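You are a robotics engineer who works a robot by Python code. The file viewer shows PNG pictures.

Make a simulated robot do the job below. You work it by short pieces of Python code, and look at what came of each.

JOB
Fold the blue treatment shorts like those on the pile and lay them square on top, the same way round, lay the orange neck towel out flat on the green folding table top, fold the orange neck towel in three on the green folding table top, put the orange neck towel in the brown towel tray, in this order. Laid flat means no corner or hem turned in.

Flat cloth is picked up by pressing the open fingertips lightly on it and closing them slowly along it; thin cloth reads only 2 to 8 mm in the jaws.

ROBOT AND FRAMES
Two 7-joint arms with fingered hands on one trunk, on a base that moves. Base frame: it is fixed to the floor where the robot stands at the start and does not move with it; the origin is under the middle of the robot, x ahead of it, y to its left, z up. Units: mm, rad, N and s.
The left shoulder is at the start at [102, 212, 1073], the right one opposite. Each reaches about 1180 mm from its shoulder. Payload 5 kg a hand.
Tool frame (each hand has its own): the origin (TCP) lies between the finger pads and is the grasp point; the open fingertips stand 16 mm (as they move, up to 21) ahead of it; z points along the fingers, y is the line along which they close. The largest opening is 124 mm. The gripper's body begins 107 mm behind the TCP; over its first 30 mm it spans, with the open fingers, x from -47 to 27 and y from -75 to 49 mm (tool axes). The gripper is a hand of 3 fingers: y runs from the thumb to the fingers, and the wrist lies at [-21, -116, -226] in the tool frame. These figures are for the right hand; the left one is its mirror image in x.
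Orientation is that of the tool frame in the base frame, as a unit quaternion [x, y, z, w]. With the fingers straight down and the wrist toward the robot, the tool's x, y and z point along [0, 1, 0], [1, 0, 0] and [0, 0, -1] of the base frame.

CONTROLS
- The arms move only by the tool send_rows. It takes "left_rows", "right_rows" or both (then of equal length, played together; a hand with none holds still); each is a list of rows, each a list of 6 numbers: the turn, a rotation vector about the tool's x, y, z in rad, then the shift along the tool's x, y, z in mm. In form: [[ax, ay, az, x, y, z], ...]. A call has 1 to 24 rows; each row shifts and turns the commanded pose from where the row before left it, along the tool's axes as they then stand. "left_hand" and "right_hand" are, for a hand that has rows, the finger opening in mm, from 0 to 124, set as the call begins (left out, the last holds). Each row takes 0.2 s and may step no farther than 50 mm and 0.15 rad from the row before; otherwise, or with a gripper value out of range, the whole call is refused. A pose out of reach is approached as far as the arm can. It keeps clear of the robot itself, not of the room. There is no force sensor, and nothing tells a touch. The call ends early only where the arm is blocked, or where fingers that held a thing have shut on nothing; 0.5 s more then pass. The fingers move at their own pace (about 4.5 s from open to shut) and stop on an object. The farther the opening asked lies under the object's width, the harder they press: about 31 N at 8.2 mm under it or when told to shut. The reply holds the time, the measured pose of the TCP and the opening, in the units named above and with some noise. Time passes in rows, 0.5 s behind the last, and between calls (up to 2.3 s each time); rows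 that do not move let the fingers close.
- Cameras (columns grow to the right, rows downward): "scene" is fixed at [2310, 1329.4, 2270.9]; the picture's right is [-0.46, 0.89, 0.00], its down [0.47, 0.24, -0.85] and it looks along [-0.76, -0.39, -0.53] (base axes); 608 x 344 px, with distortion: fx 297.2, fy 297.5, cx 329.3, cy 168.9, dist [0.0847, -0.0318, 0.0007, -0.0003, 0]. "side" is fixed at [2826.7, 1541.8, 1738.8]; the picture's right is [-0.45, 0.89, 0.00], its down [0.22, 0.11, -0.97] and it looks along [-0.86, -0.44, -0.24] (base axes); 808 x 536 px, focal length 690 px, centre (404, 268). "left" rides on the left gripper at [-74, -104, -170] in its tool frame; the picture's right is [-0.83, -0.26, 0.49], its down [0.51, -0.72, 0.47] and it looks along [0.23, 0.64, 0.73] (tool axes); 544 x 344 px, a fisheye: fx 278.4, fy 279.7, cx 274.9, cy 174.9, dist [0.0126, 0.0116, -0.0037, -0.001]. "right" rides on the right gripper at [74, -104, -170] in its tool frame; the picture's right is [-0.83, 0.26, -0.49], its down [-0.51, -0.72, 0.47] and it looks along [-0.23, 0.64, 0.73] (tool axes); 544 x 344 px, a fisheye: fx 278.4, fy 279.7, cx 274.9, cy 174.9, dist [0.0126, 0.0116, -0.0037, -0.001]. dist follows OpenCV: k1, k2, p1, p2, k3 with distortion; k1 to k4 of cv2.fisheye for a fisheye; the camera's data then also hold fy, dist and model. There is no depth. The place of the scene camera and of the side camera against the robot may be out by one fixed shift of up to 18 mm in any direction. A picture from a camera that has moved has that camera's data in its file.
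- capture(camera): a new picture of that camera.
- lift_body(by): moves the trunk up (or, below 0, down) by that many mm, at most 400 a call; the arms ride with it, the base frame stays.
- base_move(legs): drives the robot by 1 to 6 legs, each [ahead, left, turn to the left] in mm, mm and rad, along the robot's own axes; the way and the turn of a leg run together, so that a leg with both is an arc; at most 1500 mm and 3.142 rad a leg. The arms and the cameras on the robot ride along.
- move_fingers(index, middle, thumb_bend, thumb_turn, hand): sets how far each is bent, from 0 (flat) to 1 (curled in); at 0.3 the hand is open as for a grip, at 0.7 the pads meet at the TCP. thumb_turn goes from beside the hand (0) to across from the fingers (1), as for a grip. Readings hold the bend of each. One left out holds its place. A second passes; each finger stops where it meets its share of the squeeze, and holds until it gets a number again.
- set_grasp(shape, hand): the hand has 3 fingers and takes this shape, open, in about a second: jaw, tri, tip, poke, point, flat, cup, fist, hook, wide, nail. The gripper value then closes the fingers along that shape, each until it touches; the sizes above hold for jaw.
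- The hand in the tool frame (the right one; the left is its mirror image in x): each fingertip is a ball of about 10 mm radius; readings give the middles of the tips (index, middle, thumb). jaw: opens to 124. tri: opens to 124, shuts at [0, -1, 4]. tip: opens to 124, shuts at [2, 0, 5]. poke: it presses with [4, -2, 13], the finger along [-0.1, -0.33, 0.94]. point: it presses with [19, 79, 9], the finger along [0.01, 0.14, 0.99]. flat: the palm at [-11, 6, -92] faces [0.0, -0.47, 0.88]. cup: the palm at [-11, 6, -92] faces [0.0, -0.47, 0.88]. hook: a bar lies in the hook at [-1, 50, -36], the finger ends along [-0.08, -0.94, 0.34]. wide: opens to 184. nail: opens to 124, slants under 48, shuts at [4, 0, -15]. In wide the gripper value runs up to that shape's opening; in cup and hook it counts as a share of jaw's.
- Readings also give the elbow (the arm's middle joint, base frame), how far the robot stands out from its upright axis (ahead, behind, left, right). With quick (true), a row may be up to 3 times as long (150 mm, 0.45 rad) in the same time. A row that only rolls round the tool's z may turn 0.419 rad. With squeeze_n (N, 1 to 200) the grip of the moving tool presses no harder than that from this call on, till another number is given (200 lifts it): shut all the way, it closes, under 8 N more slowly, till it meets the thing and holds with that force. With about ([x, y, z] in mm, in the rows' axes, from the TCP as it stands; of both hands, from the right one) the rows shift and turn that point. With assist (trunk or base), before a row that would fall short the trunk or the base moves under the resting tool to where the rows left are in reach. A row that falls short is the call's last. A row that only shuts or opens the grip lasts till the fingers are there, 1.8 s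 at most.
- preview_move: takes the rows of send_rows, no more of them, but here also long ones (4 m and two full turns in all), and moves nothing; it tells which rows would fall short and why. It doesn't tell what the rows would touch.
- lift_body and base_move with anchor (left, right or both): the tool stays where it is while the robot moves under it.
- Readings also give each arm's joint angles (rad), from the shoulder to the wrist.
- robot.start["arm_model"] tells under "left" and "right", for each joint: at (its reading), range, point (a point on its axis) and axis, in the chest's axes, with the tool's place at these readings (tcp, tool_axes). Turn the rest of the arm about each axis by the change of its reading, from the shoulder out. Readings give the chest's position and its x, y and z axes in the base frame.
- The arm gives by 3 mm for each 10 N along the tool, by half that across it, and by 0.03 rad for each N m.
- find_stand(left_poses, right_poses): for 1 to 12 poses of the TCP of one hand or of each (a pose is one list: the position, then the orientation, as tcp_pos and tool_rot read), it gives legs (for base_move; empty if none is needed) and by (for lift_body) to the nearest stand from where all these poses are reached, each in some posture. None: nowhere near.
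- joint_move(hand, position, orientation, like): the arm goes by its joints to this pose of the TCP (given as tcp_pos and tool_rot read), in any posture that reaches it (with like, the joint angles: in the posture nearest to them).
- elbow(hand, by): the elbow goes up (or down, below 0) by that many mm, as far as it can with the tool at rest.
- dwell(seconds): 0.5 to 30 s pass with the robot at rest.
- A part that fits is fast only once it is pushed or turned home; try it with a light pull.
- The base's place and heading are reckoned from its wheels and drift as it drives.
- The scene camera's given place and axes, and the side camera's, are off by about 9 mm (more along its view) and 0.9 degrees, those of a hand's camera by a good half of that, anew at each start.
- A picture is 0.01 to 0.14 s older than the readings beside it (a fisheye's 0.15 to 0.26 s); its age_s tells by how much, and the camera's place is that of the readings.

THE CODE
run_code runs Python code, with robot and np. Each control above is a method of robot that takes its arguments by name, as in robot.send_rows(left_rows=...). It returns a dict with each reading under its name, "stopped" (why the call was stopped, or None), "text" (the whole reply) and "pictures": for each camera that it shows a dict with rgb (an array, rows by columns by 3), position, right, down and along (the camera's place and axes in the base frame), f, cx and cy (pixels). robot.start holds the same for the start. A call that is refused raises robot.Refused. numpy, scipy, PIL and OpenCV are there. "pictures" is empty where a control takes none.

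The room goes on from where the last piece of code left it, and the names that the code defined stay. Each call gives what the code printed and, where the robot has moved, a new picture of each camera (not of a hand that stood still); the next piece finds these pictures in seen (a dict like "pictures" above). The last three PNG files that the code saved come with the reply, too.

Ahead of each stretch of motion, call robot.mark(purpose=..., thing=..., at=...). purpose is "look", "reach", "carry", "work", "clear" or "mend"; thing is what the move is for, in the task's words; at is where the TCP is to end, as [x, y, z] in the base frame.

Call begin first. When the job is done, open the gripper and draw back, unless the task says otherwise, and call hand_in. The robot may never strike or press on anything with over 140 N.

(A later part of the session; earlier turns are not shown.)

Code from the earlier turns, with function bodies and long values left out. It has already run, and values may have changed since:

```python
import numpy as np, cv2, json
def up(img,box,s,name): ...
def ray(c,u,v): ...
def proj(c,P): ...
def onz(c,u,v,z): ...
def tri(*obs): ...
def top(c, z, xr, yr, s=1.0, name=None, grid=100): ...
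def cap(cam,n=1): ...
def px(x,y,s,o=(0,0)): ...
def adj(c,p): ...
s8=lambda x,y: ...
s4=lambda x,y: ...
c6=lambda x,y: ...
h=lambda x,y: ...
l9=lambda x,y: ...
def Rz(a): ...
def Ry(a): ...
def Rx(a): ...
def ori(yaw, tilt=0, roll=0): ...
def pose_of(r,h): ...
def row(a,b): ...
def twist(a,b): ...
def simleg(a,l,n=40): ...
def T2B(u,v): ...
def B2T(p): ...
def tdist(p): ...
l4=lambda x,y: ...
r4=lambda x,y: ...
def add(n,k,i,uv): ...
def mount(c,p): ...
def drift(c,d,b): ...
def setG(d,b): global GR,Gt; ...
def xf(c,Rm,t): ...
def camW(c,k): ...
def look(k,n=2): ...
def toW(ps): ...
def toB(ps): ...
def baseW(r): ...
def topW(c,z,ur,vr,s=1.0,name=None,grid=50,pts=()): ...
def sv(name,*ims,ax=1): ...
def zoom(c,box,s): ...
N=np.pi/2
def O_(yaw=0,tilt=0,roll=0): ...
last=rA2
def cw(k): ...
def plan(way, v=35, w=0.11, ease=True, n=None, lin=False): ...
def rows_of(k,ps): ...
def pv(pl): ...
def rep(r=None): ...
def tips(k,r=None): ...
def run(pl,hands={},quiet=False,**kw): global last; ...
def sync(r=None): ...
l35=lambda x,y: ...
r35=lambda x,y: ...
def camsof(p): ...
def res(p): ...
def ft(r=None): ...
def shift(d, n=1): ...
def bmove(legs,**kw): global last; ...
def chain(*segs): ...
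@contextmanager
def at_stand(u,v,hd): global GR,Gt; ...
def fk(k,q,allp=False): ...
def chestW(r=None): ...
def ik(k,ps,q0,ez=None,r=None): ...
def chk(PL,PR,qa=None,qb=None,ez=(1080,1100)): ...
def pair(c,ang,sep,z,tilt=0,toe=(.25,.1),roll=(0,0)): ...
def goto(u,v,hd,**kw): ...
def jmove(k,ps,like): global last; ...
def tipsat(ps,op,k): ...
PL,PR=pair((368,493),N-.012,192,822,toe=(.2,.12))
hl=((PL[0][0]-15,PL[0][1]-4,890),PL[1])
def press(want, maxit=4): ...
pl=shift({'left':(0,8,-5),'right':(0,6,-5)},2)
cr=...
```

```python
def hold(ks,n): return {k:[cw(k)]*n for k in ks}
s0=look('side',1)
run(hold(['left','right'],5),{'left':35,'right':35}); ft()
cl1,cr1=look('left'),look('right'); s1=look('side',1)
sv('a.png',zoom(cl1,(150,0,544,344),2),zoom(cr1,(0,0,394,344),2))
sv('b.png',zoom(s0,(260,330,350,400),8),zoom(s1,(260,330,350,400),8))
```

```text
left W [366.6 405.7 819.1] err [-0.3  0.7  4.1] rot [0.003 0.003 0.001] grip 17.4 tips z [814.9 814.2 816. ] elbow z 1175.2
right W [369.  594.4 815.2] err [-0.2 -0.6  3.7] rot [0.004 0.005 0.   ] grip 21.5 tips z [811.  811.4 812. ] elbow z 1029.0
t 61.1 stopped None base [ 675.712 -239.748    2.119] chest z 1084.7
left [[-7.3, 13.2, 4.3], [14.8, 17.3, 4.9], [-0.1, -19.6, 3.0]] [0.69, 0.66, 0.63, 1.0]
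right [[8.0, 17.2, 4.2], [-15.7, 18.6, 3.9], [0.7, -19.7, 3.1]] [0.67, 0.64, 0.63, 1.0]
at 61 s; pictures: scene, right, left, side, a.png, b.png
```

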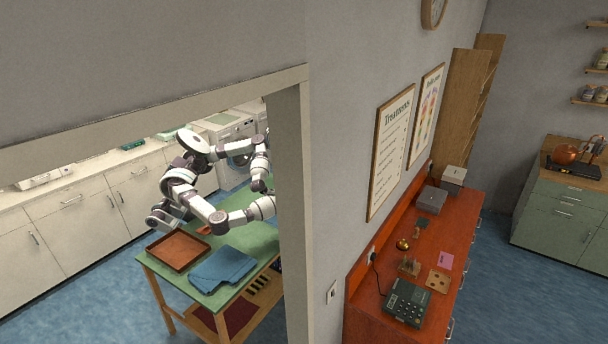

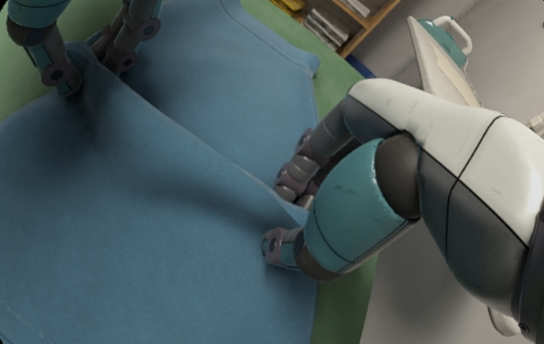

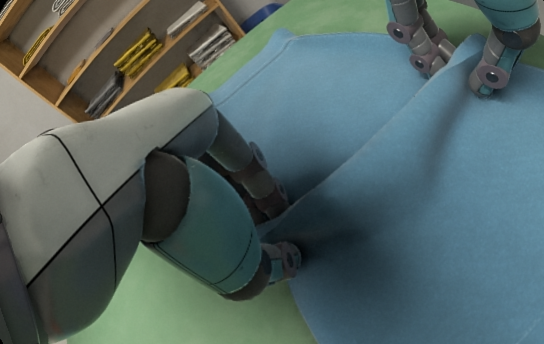

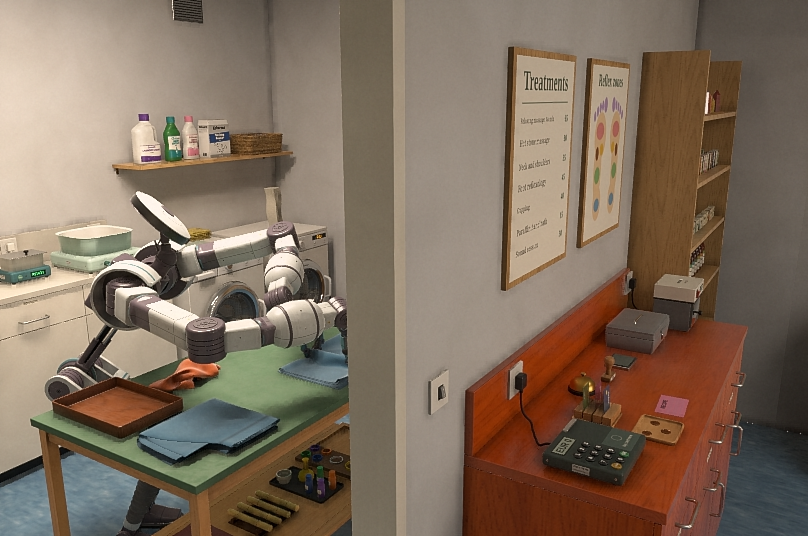

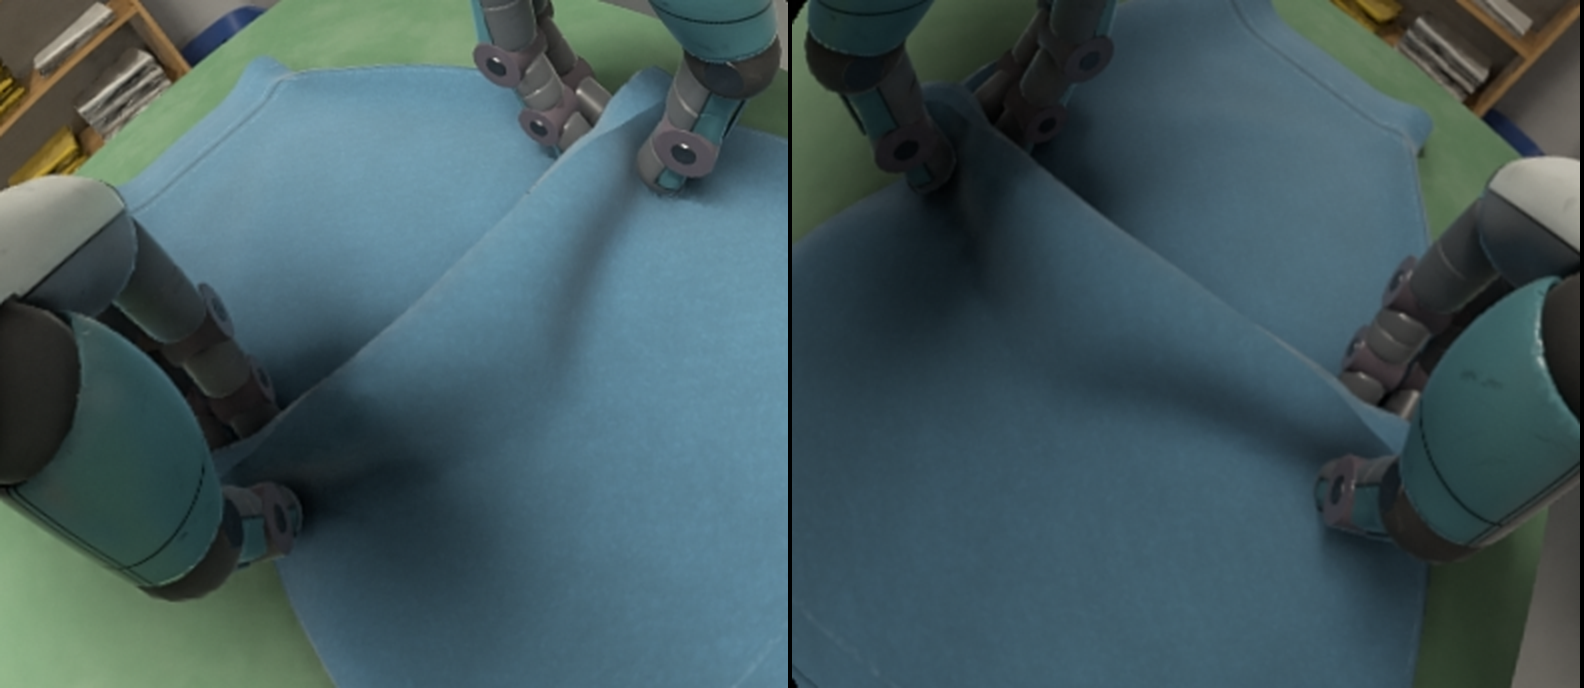

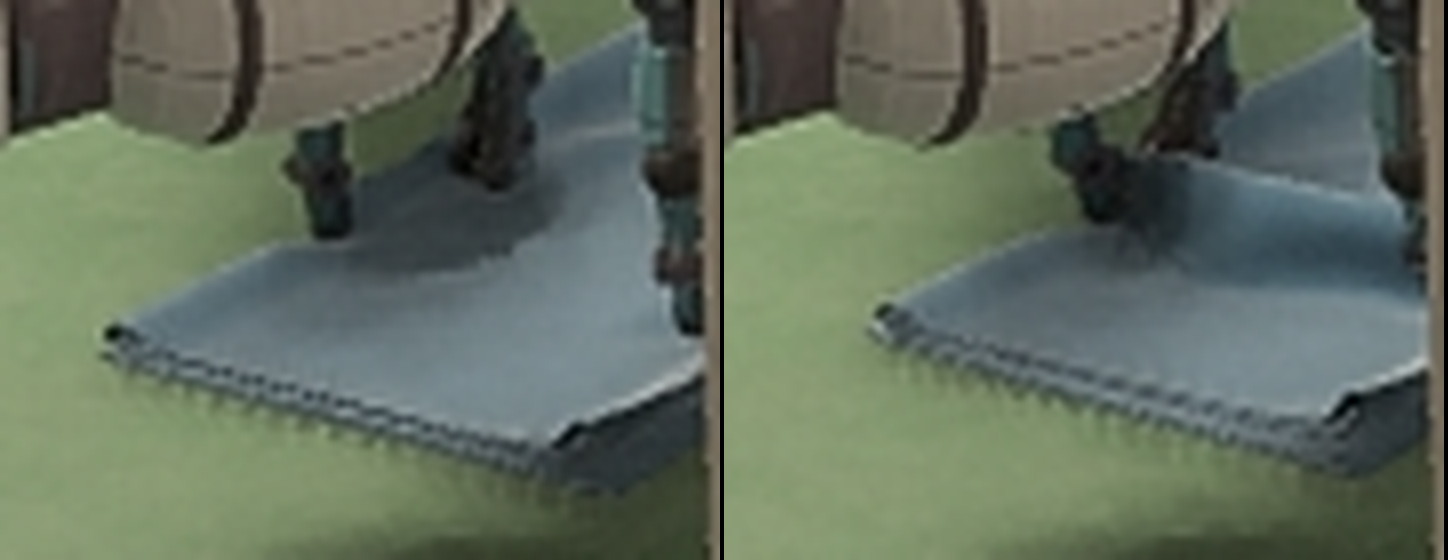

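```python
run(hold(['left','right'],5),{'left':0,'right':0}); ft()
robot.mark(purpose='carry',thing='blue treatment shorts',at=list(toB(((1085,430,850),np.eye(3)))[0]))
pl=plan({k:[(cw(k)[0]+[0,0,95],cw(k)[1])] for k in('left','right')},v=18)
if pv(pl):
    run(pl); ft()
    cl1,cr1=look('left'),look('right'); s1=look('side',1)
    sv('a.png',zoom(cl1,(150,0,544,344),2),zoom(cr1,(0,0,394,344),2))
    sv('b.png',zoom(s1,(250,290,350,400),8))
```

```text
left W [366.4 404.7 819.4] err [-0.5 -0.3  4.4] rot [0.003 0.003 0.005] grip 3.3 tips z [814.8 815.5 816.1] elbow z 1175.2
right W [368.8 593.7 815.8] err [-0.3 -1.3  4.3] rot [0.004 0.005 0.   ] grip 7.8 tips z [812.5 811.1 814. ] elbow z 1029.0
t 63.0 stopped None base [ 675.712 -239.748    2.119] chest z 1084.8
left [[-18.2, 7.6, 4.7], [15.6, 8.0, 3.9], [-3.8, -15.9, 3.3]] [0.7, 0.71, 0.66, 1.0]
right [[5.3, 9.8, 3.3], [-16.8, 12.0, 4.8], [-0.8, -11.9, 1.8]] [0.7, 0.69, 0.67, 1.0]
8 rows: every row is in reach
left W [367.1 406.8 909.4] err [ 0.2  1.7 -0.6] rot [ 0.003 -0.     0.001] grip 0.0 tips z [903.6 906.7 906.2] elbow z 1224.9
right W [369.3 594.8 906.1] err [ 0.2 -0.2 -0.4] rot [ 0.     0.    -0.001] grip 0.7 tips z [902.1 900.2 904.3] elbow z 1069.1
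t 65.1 stopped None base [ 675.712 -239.748    2.119] chest z 1084.0
left [[-9.1, 9.9, 5.8], [16.6, 5.9, 2.7], [-1.2, -13.6, 3.2]] [0.67, 0.71, 0.68, 1.0]
right [[6.4, 8.0, 4.0], [-16.1, 11.2, 5.9], [-3.7, -10.7, 1.8]] [0.7, 0.68, 0.68, 1.0]
at 65 s; pictures: scene, right, left, side, a.png, b.png
```

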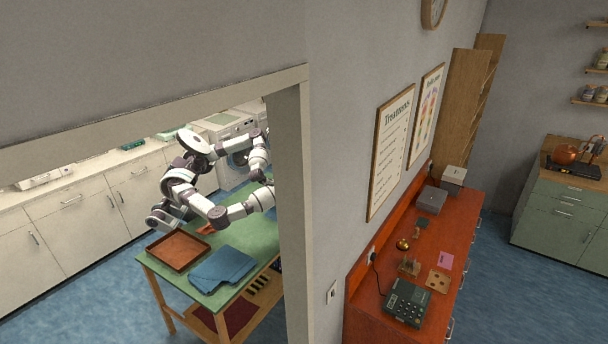

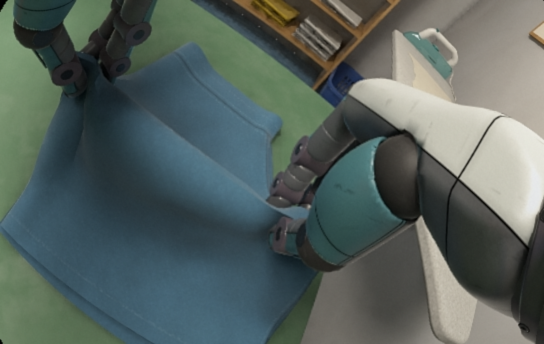

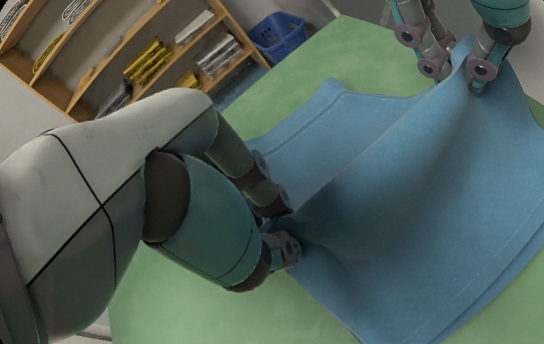

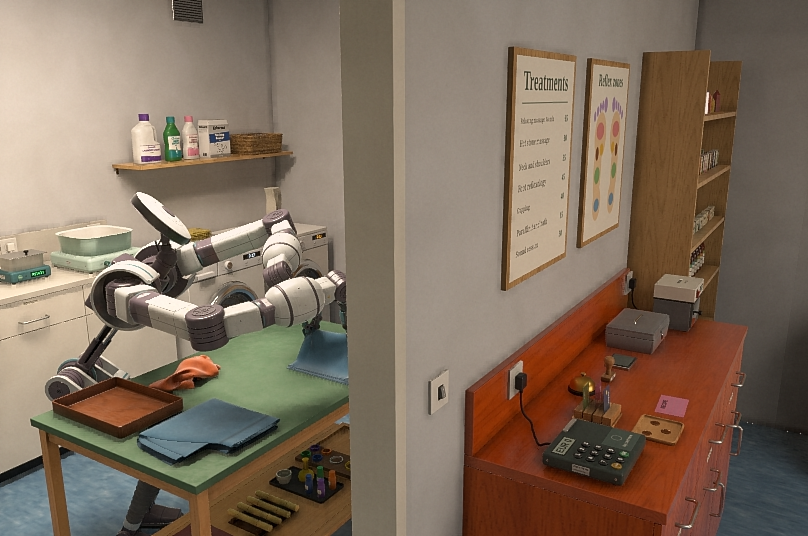

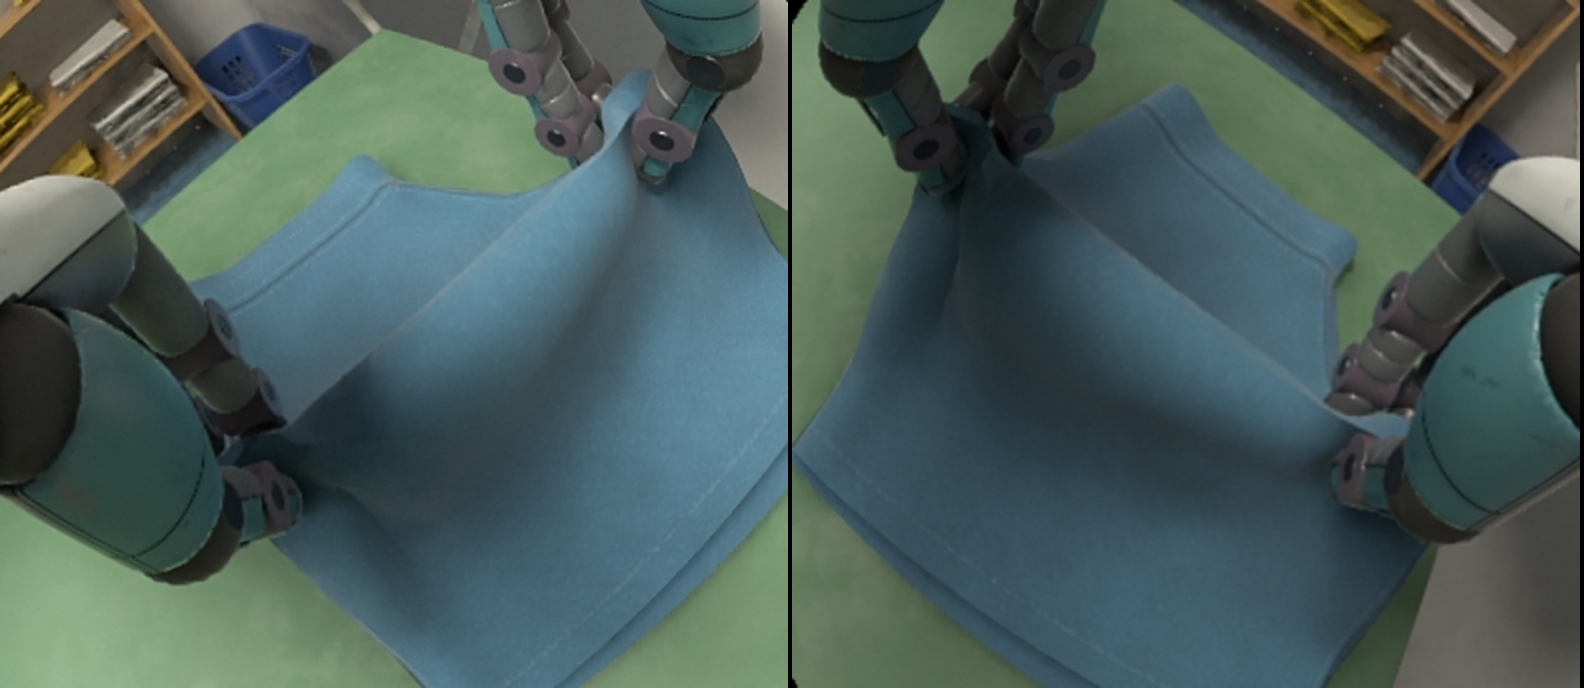

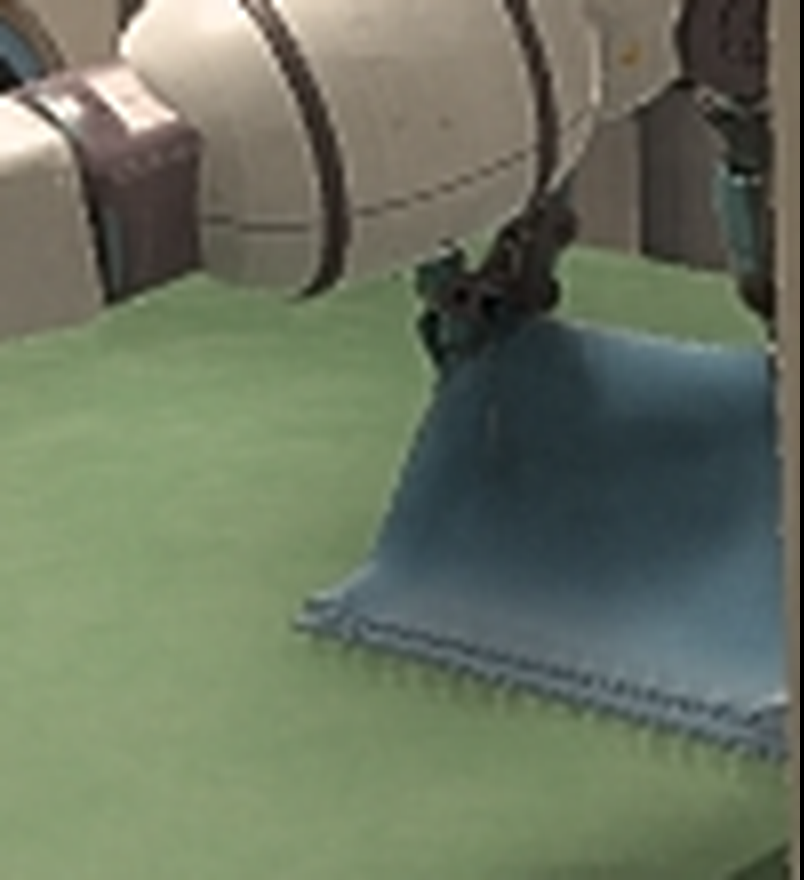

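```python
c0=(cw('left')[0]+cw('right')[0])/2; d0=cw('right')[0]-cw('left')[0]; a0=np.arctan2(d0[1],d0[0]); print(c0,d0,a0)
REL={k:(Rz(-a0)@(cw(k)[0]-c0),Rz(-a0)@cw(k)[1]) for k in('left','right')}
for k in REL: REL[k][0][2]=0
DZ={'left':1.7,'right':-1.7}
def pr(c,ang,tilt=0):
    M=Rz(ang)@Rx(tilt)
    return {k:(np.array(c,float)+M@REL[k][0]+[0,0,DZ[k]],M@REL[k][1]) for k in REL}
def pairplan(L,**kw):
    # L: list of (centre,ang,tilt); densified so that the pair stays rigid
    ws={k:[pr(*x)[k] for x in L] for k in REL}; return plan(ws,**kw)
hd=baseW(last)[2]-N
L_=[((c0[0],c0[1],1000),a0,0),((c0[0],c0[1],1060),a0-.12,0),((c0[0],c0[1],1105),a0-.35,0),((c0[0],c0[1]+3,1135),a0-.6,0),((c0[0]-3,c0[1]+8,1150),a0-.82,0),((c0[0]-8,c0[1]+15,1155),hd,0)]
pl=pairplan(L_,v=30,w=.09)
if pv(pl):
    run(pl); ft()
    cl1,cr1=look('left'),look('right'); s1=look('side',1)
```

```text
[368.   500.   908.25] [  2.304 189.986  -3.5  ] 1.558670014133381
17 rows: every row is in reach
left W [ 279.5  466.1 1156.8] err [0.6 0.6 0.1] rot [0.002 0.002 0.004] grip 0.0 tips z [1149.6 1152.9 1154.6] elbow z 1253.1
right W [ 440.7  564.9 1153.2] err [-0.4  0.3 -0.1] rot [0.004 0.001 0.003] grip 0.0 tips z [1149.4 1148.1 1151.7] elbow z 1214.0
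t 69.0 stopped None base [ 675.712 -239.748    2.119] chest z 1085.1
left [[-9.8, 10.0, 7.2], [15.0, 4.0, 3.9], [-5.6, -12.6, 2.2]] [0.66, 0.71, 0.68, 1.0]
right [[12.1, 5.0, 3.8], [-14.9, 12.6, 5.2], [-4.6, -11.1, 1.5]] [0.71, 0.68, 0.69, 1.0]
at 69 s; pictures: scene, right, left, side
```

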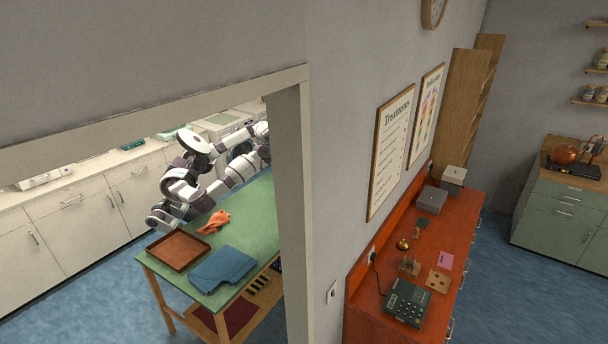

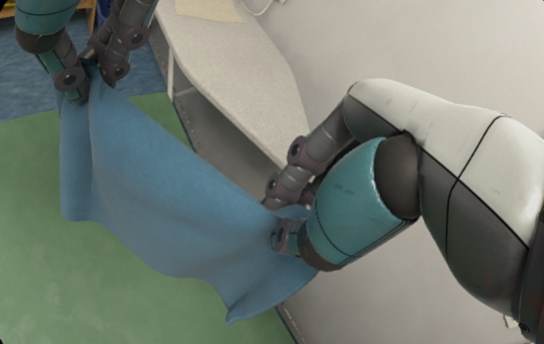

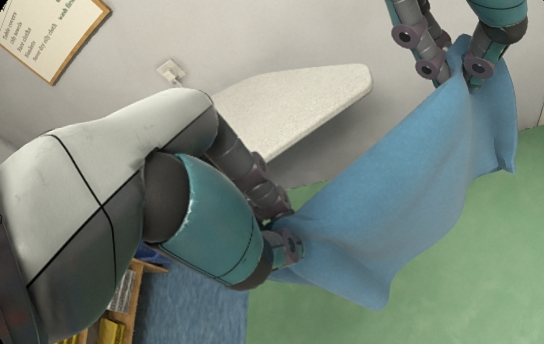

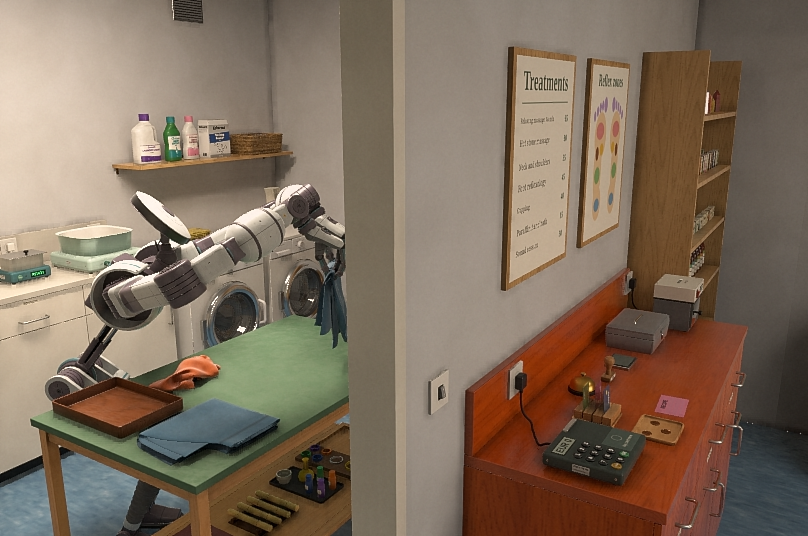

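```python
goto(868,-262,0); ft()
cl1,cr1=look('left'),look('right'); s1=look('side',1); c1=look('scene',1)
sv('a.png',zoom(s1,(130,240,350,480),4),zoom(c1,(170,150,290,310),6))
sv('b.png',topW(cl1,826,(750,1250),(250,750),1.5),topW(cr1,826,(750,1250),(250,750),1.5))
```

```text
leg [ -74.41  -181.345   -0.548]
left W [ 901.7  547.8 1156.7] err [9.9 0.2 0. ] rot [ 0.002  0.002 -0.006] grip 0.0 tips z [1150.  1152.8 1152.4] elbow z 1252.1
right W [1091.1  546.8 1153. ] err [ 9.3 -1.3 -0.3] rot [ 0.004 -0.002 -0.001] grip 0.0 tips z [1149.2 1147.1 1151.5] elbow z 1212.9
t 73.8 stopped None base [ 864.685 -261.086    1.573] chest z 1085.2
left [[-9.3, 11.5, 6.7], [15.0, 4.0, 3.9], [-7.4, -11.7, 4.3]] [0.65, 0.71, 0.69, 0.99]
right [[12.1, 5.0, 3.8], [-17.2, 11.8, 6.0], [-4.6, -11.1, 1.5]] [0.71, 0.68, 0.69, 1.0]
at 74 s; pictures: scene, right, left, side, a.png, b.png
```

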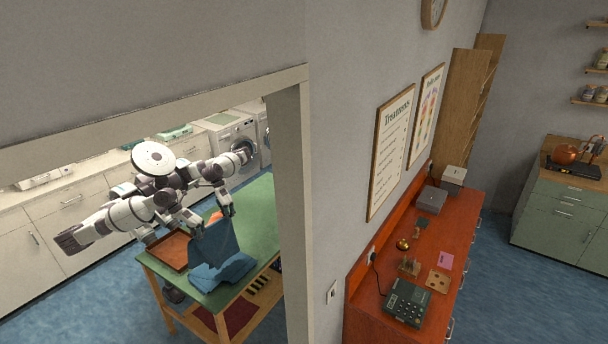

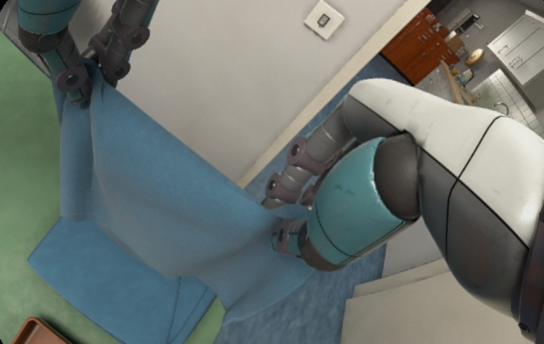

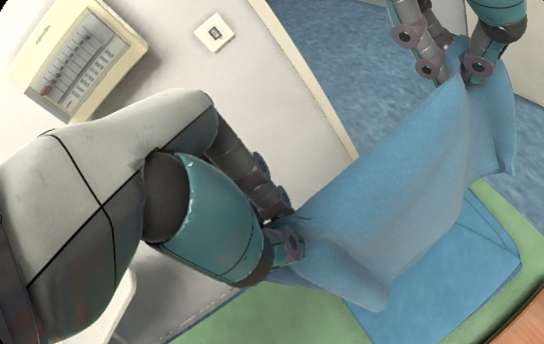

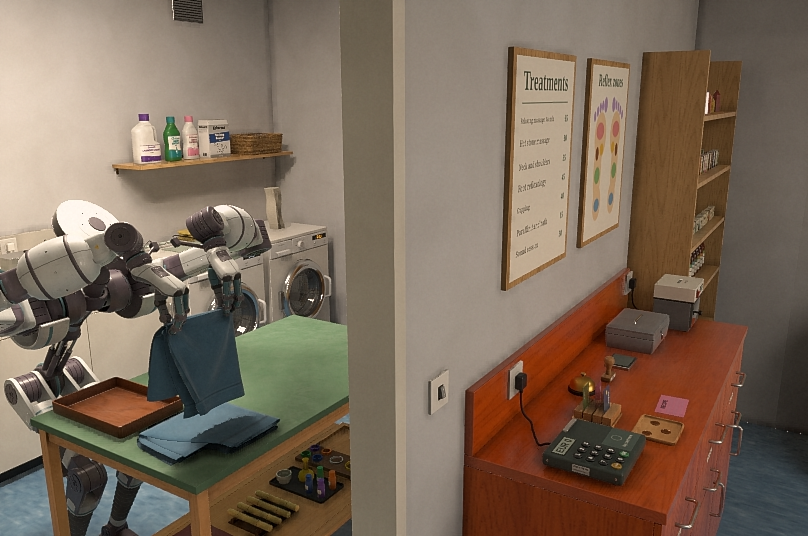

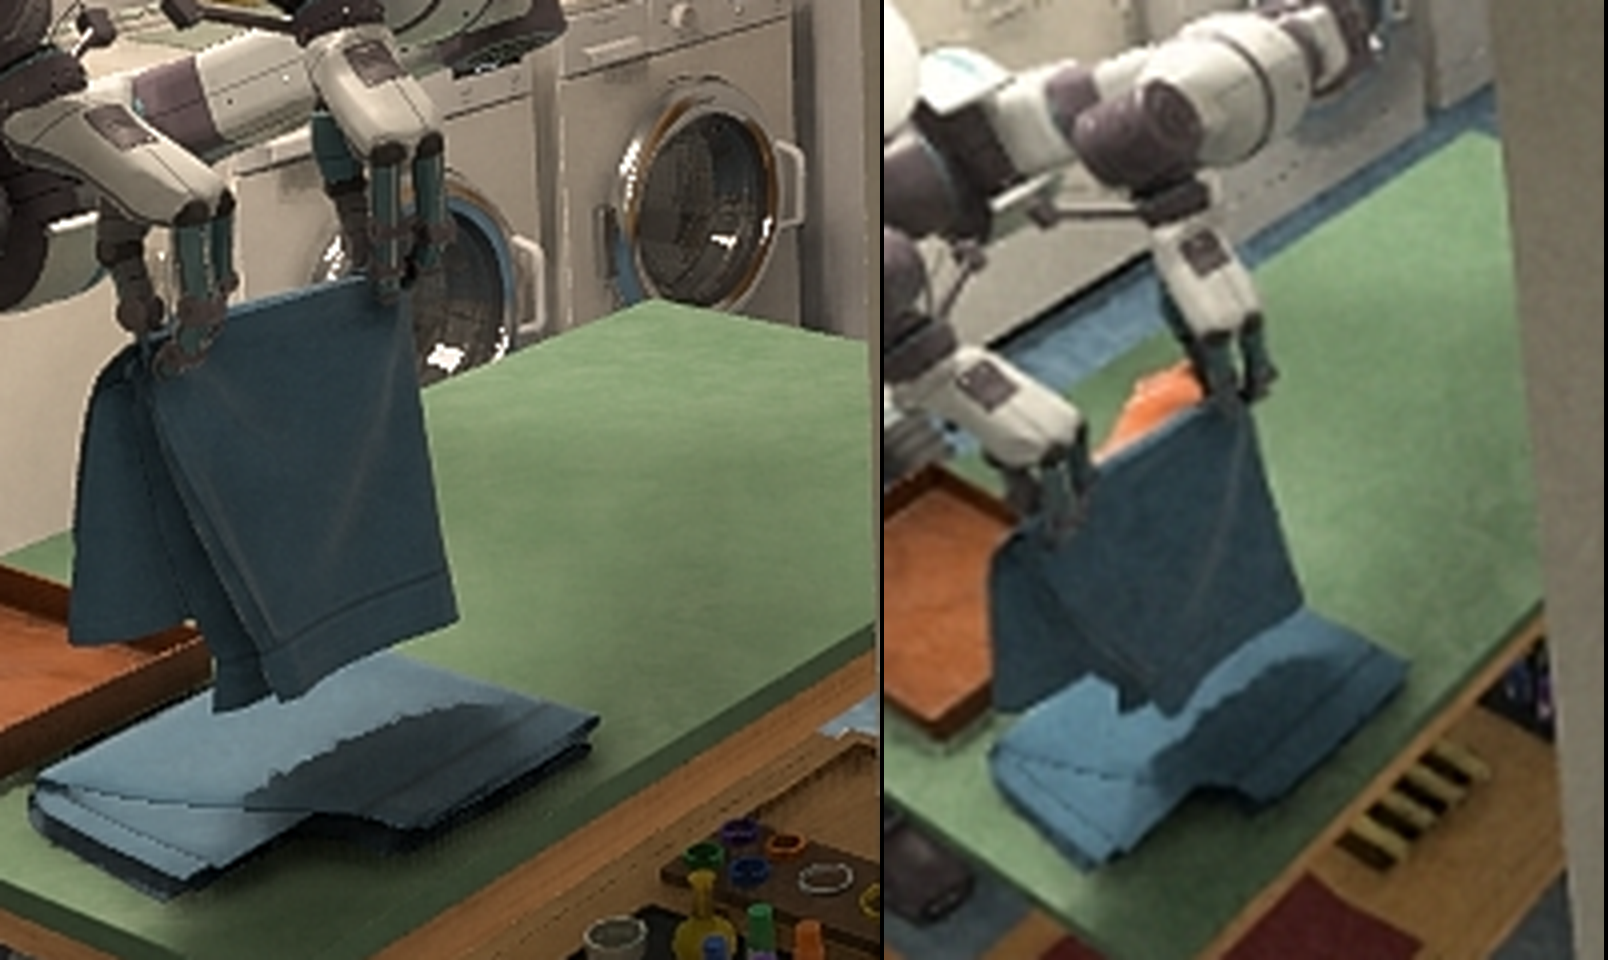

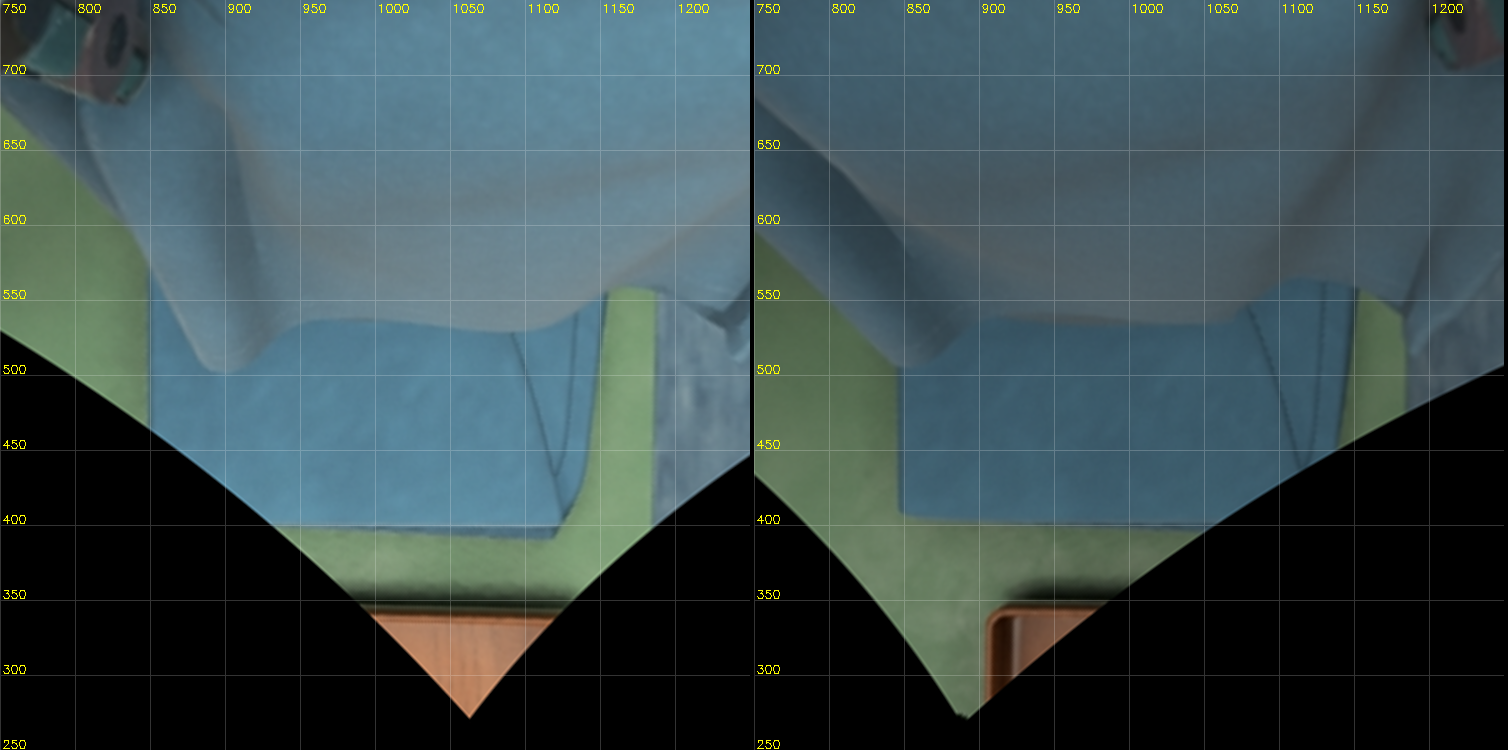

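```python
S4=lambda x,y:px(x,y,4,(130,240)); C6=lambda x,y:px(x-884,y,6,(170,150))
print('waist fold corner',tri((s1,*S4(458,620)),(c1,*C6(1305,610))))
print('waist side corner',tri((s1,*S4(295,700)),(c1,*C6(1172,715))))
print('waist inner side corner',tri((s1,*S4(217,712)),(c1,*C6(1122,713))))
print('hem outer',tri((s1,*S4(70,643)),(c1,*C6(994,712))),tri((s1,*S4(70,643)),(cl1,512,172),(cr1,228,322)))
print('hem inner',tri((cl1,383,311),(cr1,66,219)))
print(tips('left'),tips('right'))
a=zoom(s1,(130,240,350,480),4).copy()
for k in('left','right'):
    for q in tips(k):
        uv=(proj(s1,q)+.5-[130,240])*4; cv2.circle(a,(int(uv[0]),int(uv[1])),3,(255,0,0),-1)
sv('a.png',a); sv('b.png',zoom(cl1,(230,0,544,344),2.5),zoom(cr1,(20,0,340,344),2.5))
```

```text
waist fold corner (array([891.4, 586.3, 899.9]), [1.0, 1.0])
waist side corner (array([1044.1,  580. ,  899.6]), [2.3, 2.3])
waist inner side corner (array([1058.4,  520.8,  881. ]), [0.1, 0.1])
hem outer (array([1153.3,  497.1,  964.6]), [1.2, 1.2]) (array([1151.4,  495.6,  964.3]), [1.2, 4.9, 4.2])
hem inner (array([911.8, 481.4, 983.5]), [1.1, 1.1])
[[ 913.169  557.197 1149.998]
 [ 887.859  554.77  1152.841]
 [ 906.612  534.858 1152.363]] [[1078.443  550.291 1149.195]
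 [1106.71   560.59  1147.082]
 [1096.962  536.317 1151.466]]
at 74 s; pictures: a.png, b.png
```

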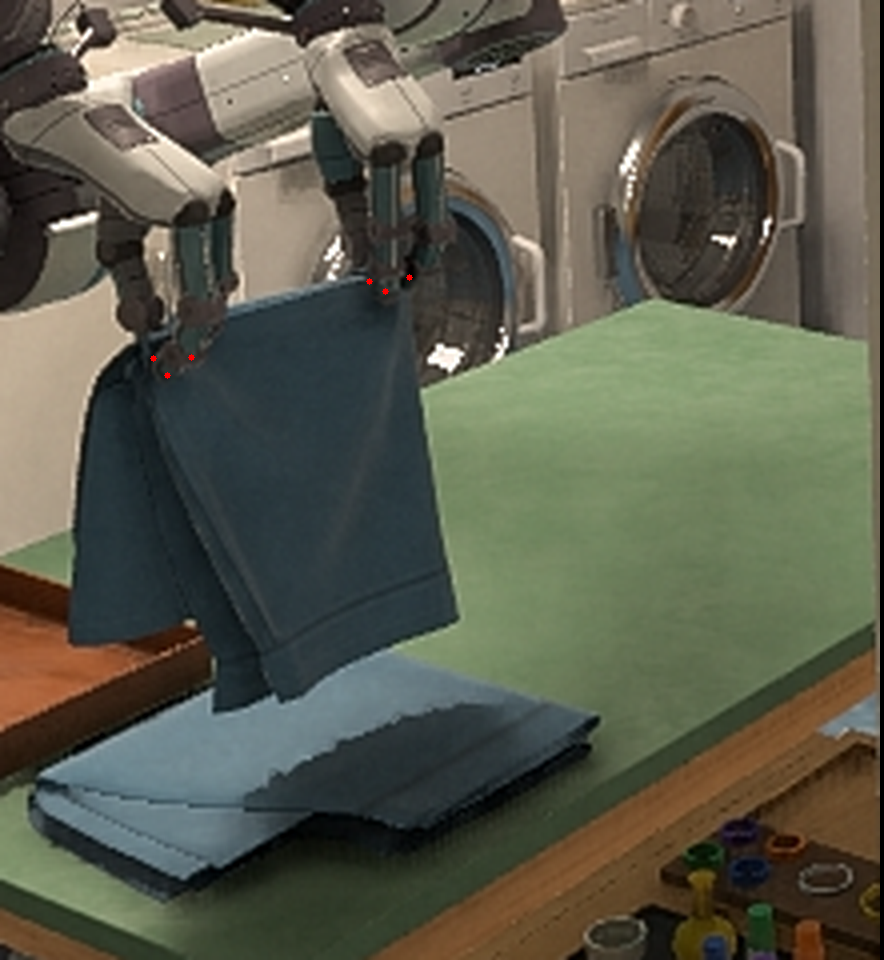

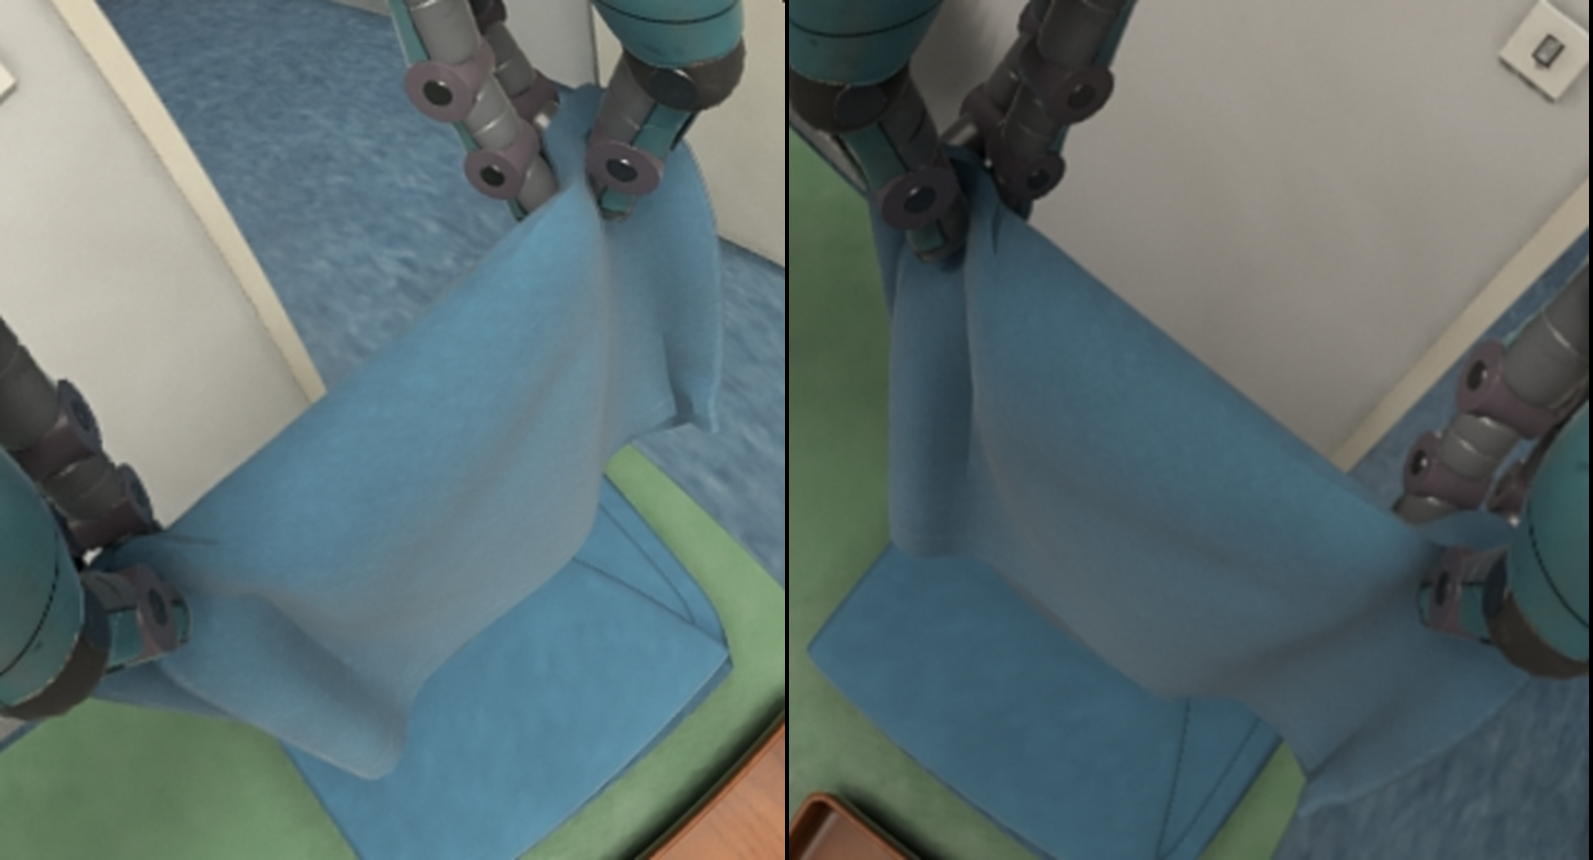

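```python
def setREL():
    global REL,DZ
    c0=(cw('left')[0]+cw('right')[0])/2; d0=cw('right')[0]-cw('left')[0]; a0=np.arctan2(d0[1],d0[0])
    REL={k:(Rz(-a0)@(cw(k)[0]-c0),Rz(-a0)@cw(k)[1]) for k in('left','right')}; DZ={}
    for k in REL: DZ[k]=REL[k][0][2]; REL[k][0][2]=0
    return c0,a0
c0,a0=setREL(); print(c0,a0,DZ)
U=998
L_=[((U,640,1152),0,.12),((U,725,1128),0,.25),((U,778,1070),0,.33),((U,775,1015),0,.36),((U,740,990),0,.38),((U,660,975),0,.42),((U,600,952),0,.45)]
pl=pairplan(L_,v=22,w=.08)
if pv(pl):
    run(pl); ft()
    cl1,cr1=look('left'),look('right'); s1=look('side',1); c1=look('scene',1)
    sv('a.png',zoom(s1,(130,280,350,500),4),zoom(c1,(170,170,290,320),6))
```

```text
[ 996.398  547.29  1154.85 ] -0.005452974714299599 {'left': np.float64(1.8500000000001362), 'right': np.float64(-1.8499999999999088)}
25 rows: every row is in reach
left W [902.6 600.8 953.7] err [-0.7  0.8 -0.2] rot [-0.001 -0.    -0.003] grip 0.0 tips z [951.8 953.2 945.7] elbow z 1129.0
right W [1091.2  599.6  949.9] err [-1.5 -0.4 -0.3] rot [-0.006  0.     0.002] grip 0.0 tips z [948.  951.1 944.3] elbow z 1088.0
t 82.4 stopped None base [ 864.685 -261.086    1.573] chest z 1085.1
left [[-9.3, 11.5, 6.7], [15.0, 4.0, 3.9], [-7.1, -10.9, 3.0]] [0.65, 0.71, 0.69, 0.99]
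right [[12.1, 5.0, 3.8], [-16.5, 12.0, 5.4], [-6.1, -9.9, 1.9]] [0.71, 0.68, 0.69, 1.0]
at 83 s; pictures: scene, right, left, side, a.png
```

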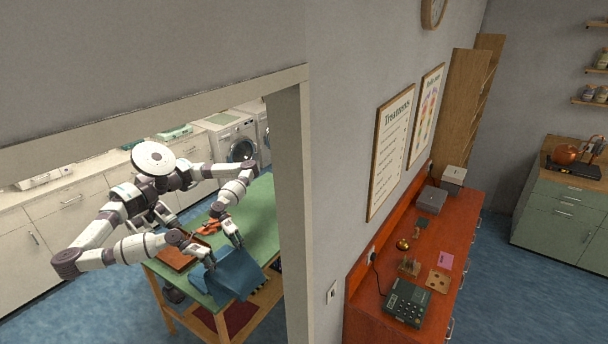

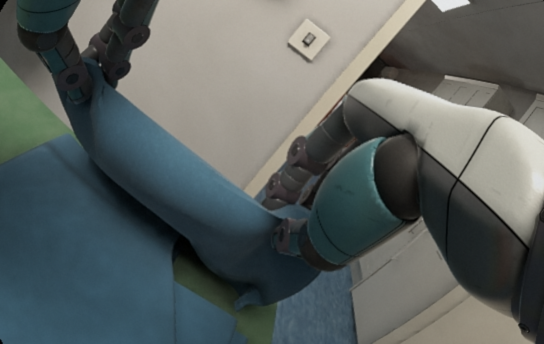

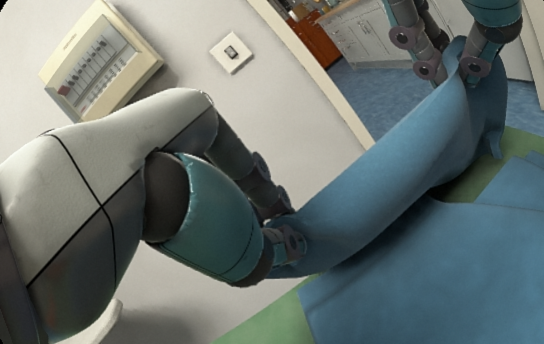

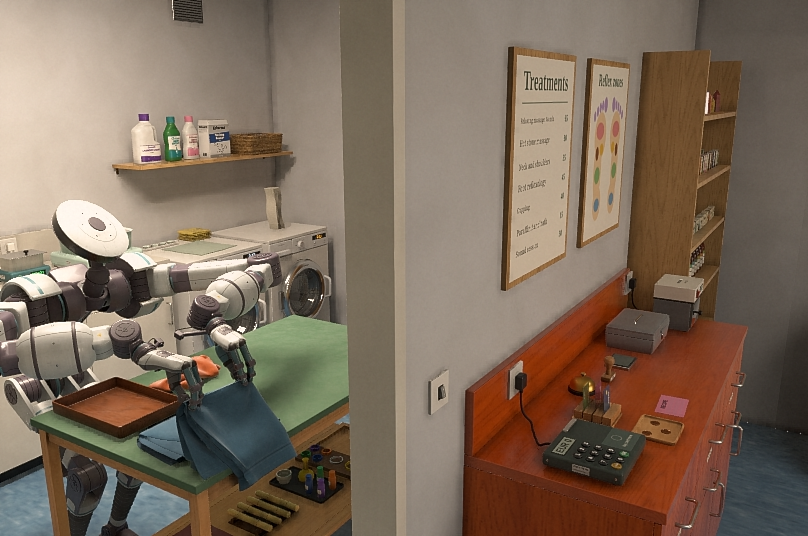

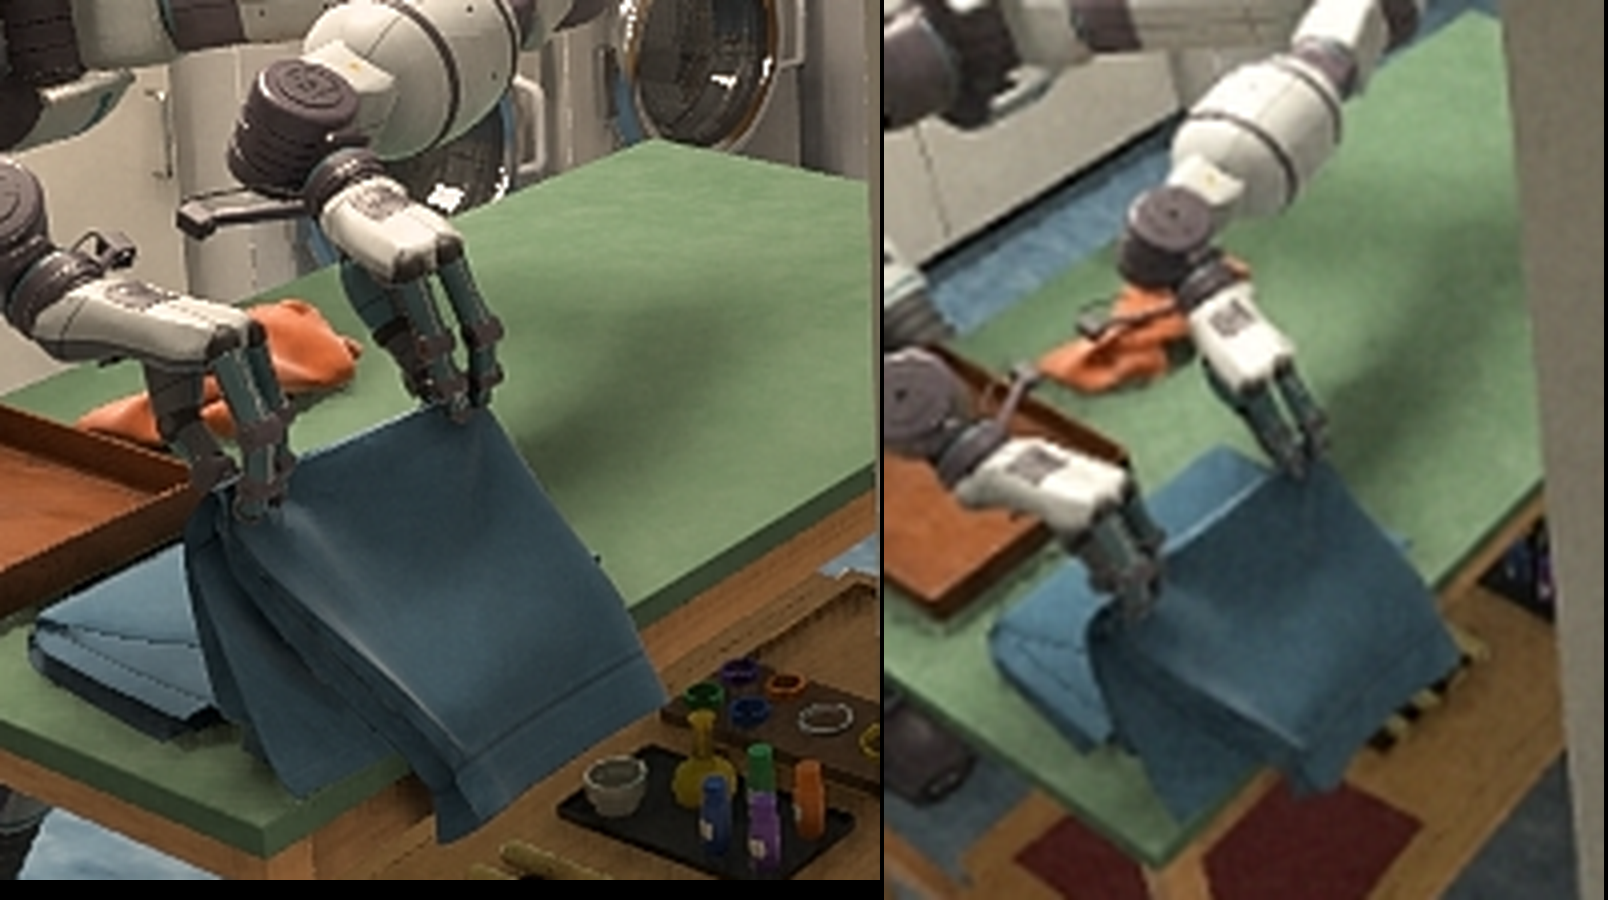

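```python
cl1,cr1=look('left',4),look('right',4)
def br(im,g=1.6): return np.clip(255*(im/255.)**(1/g)*1.0,0,255).astype(np.uint8)
sv('a.png',br(zoom(cl1,(410,70,544,220),6),1.3),br(zoom(cr1,(170,200,330,344),6),1.6))
sv('b.png',br(zoom(s1,(160,390,260,500),9),1.4))
print(tri((cl1,499,158),(cr1,238,309)))
```

```text
(array([1142.2,  636.9,  794.6]), [2.3, 2.3])
at 83 s; pictures: a.png, b.png
```

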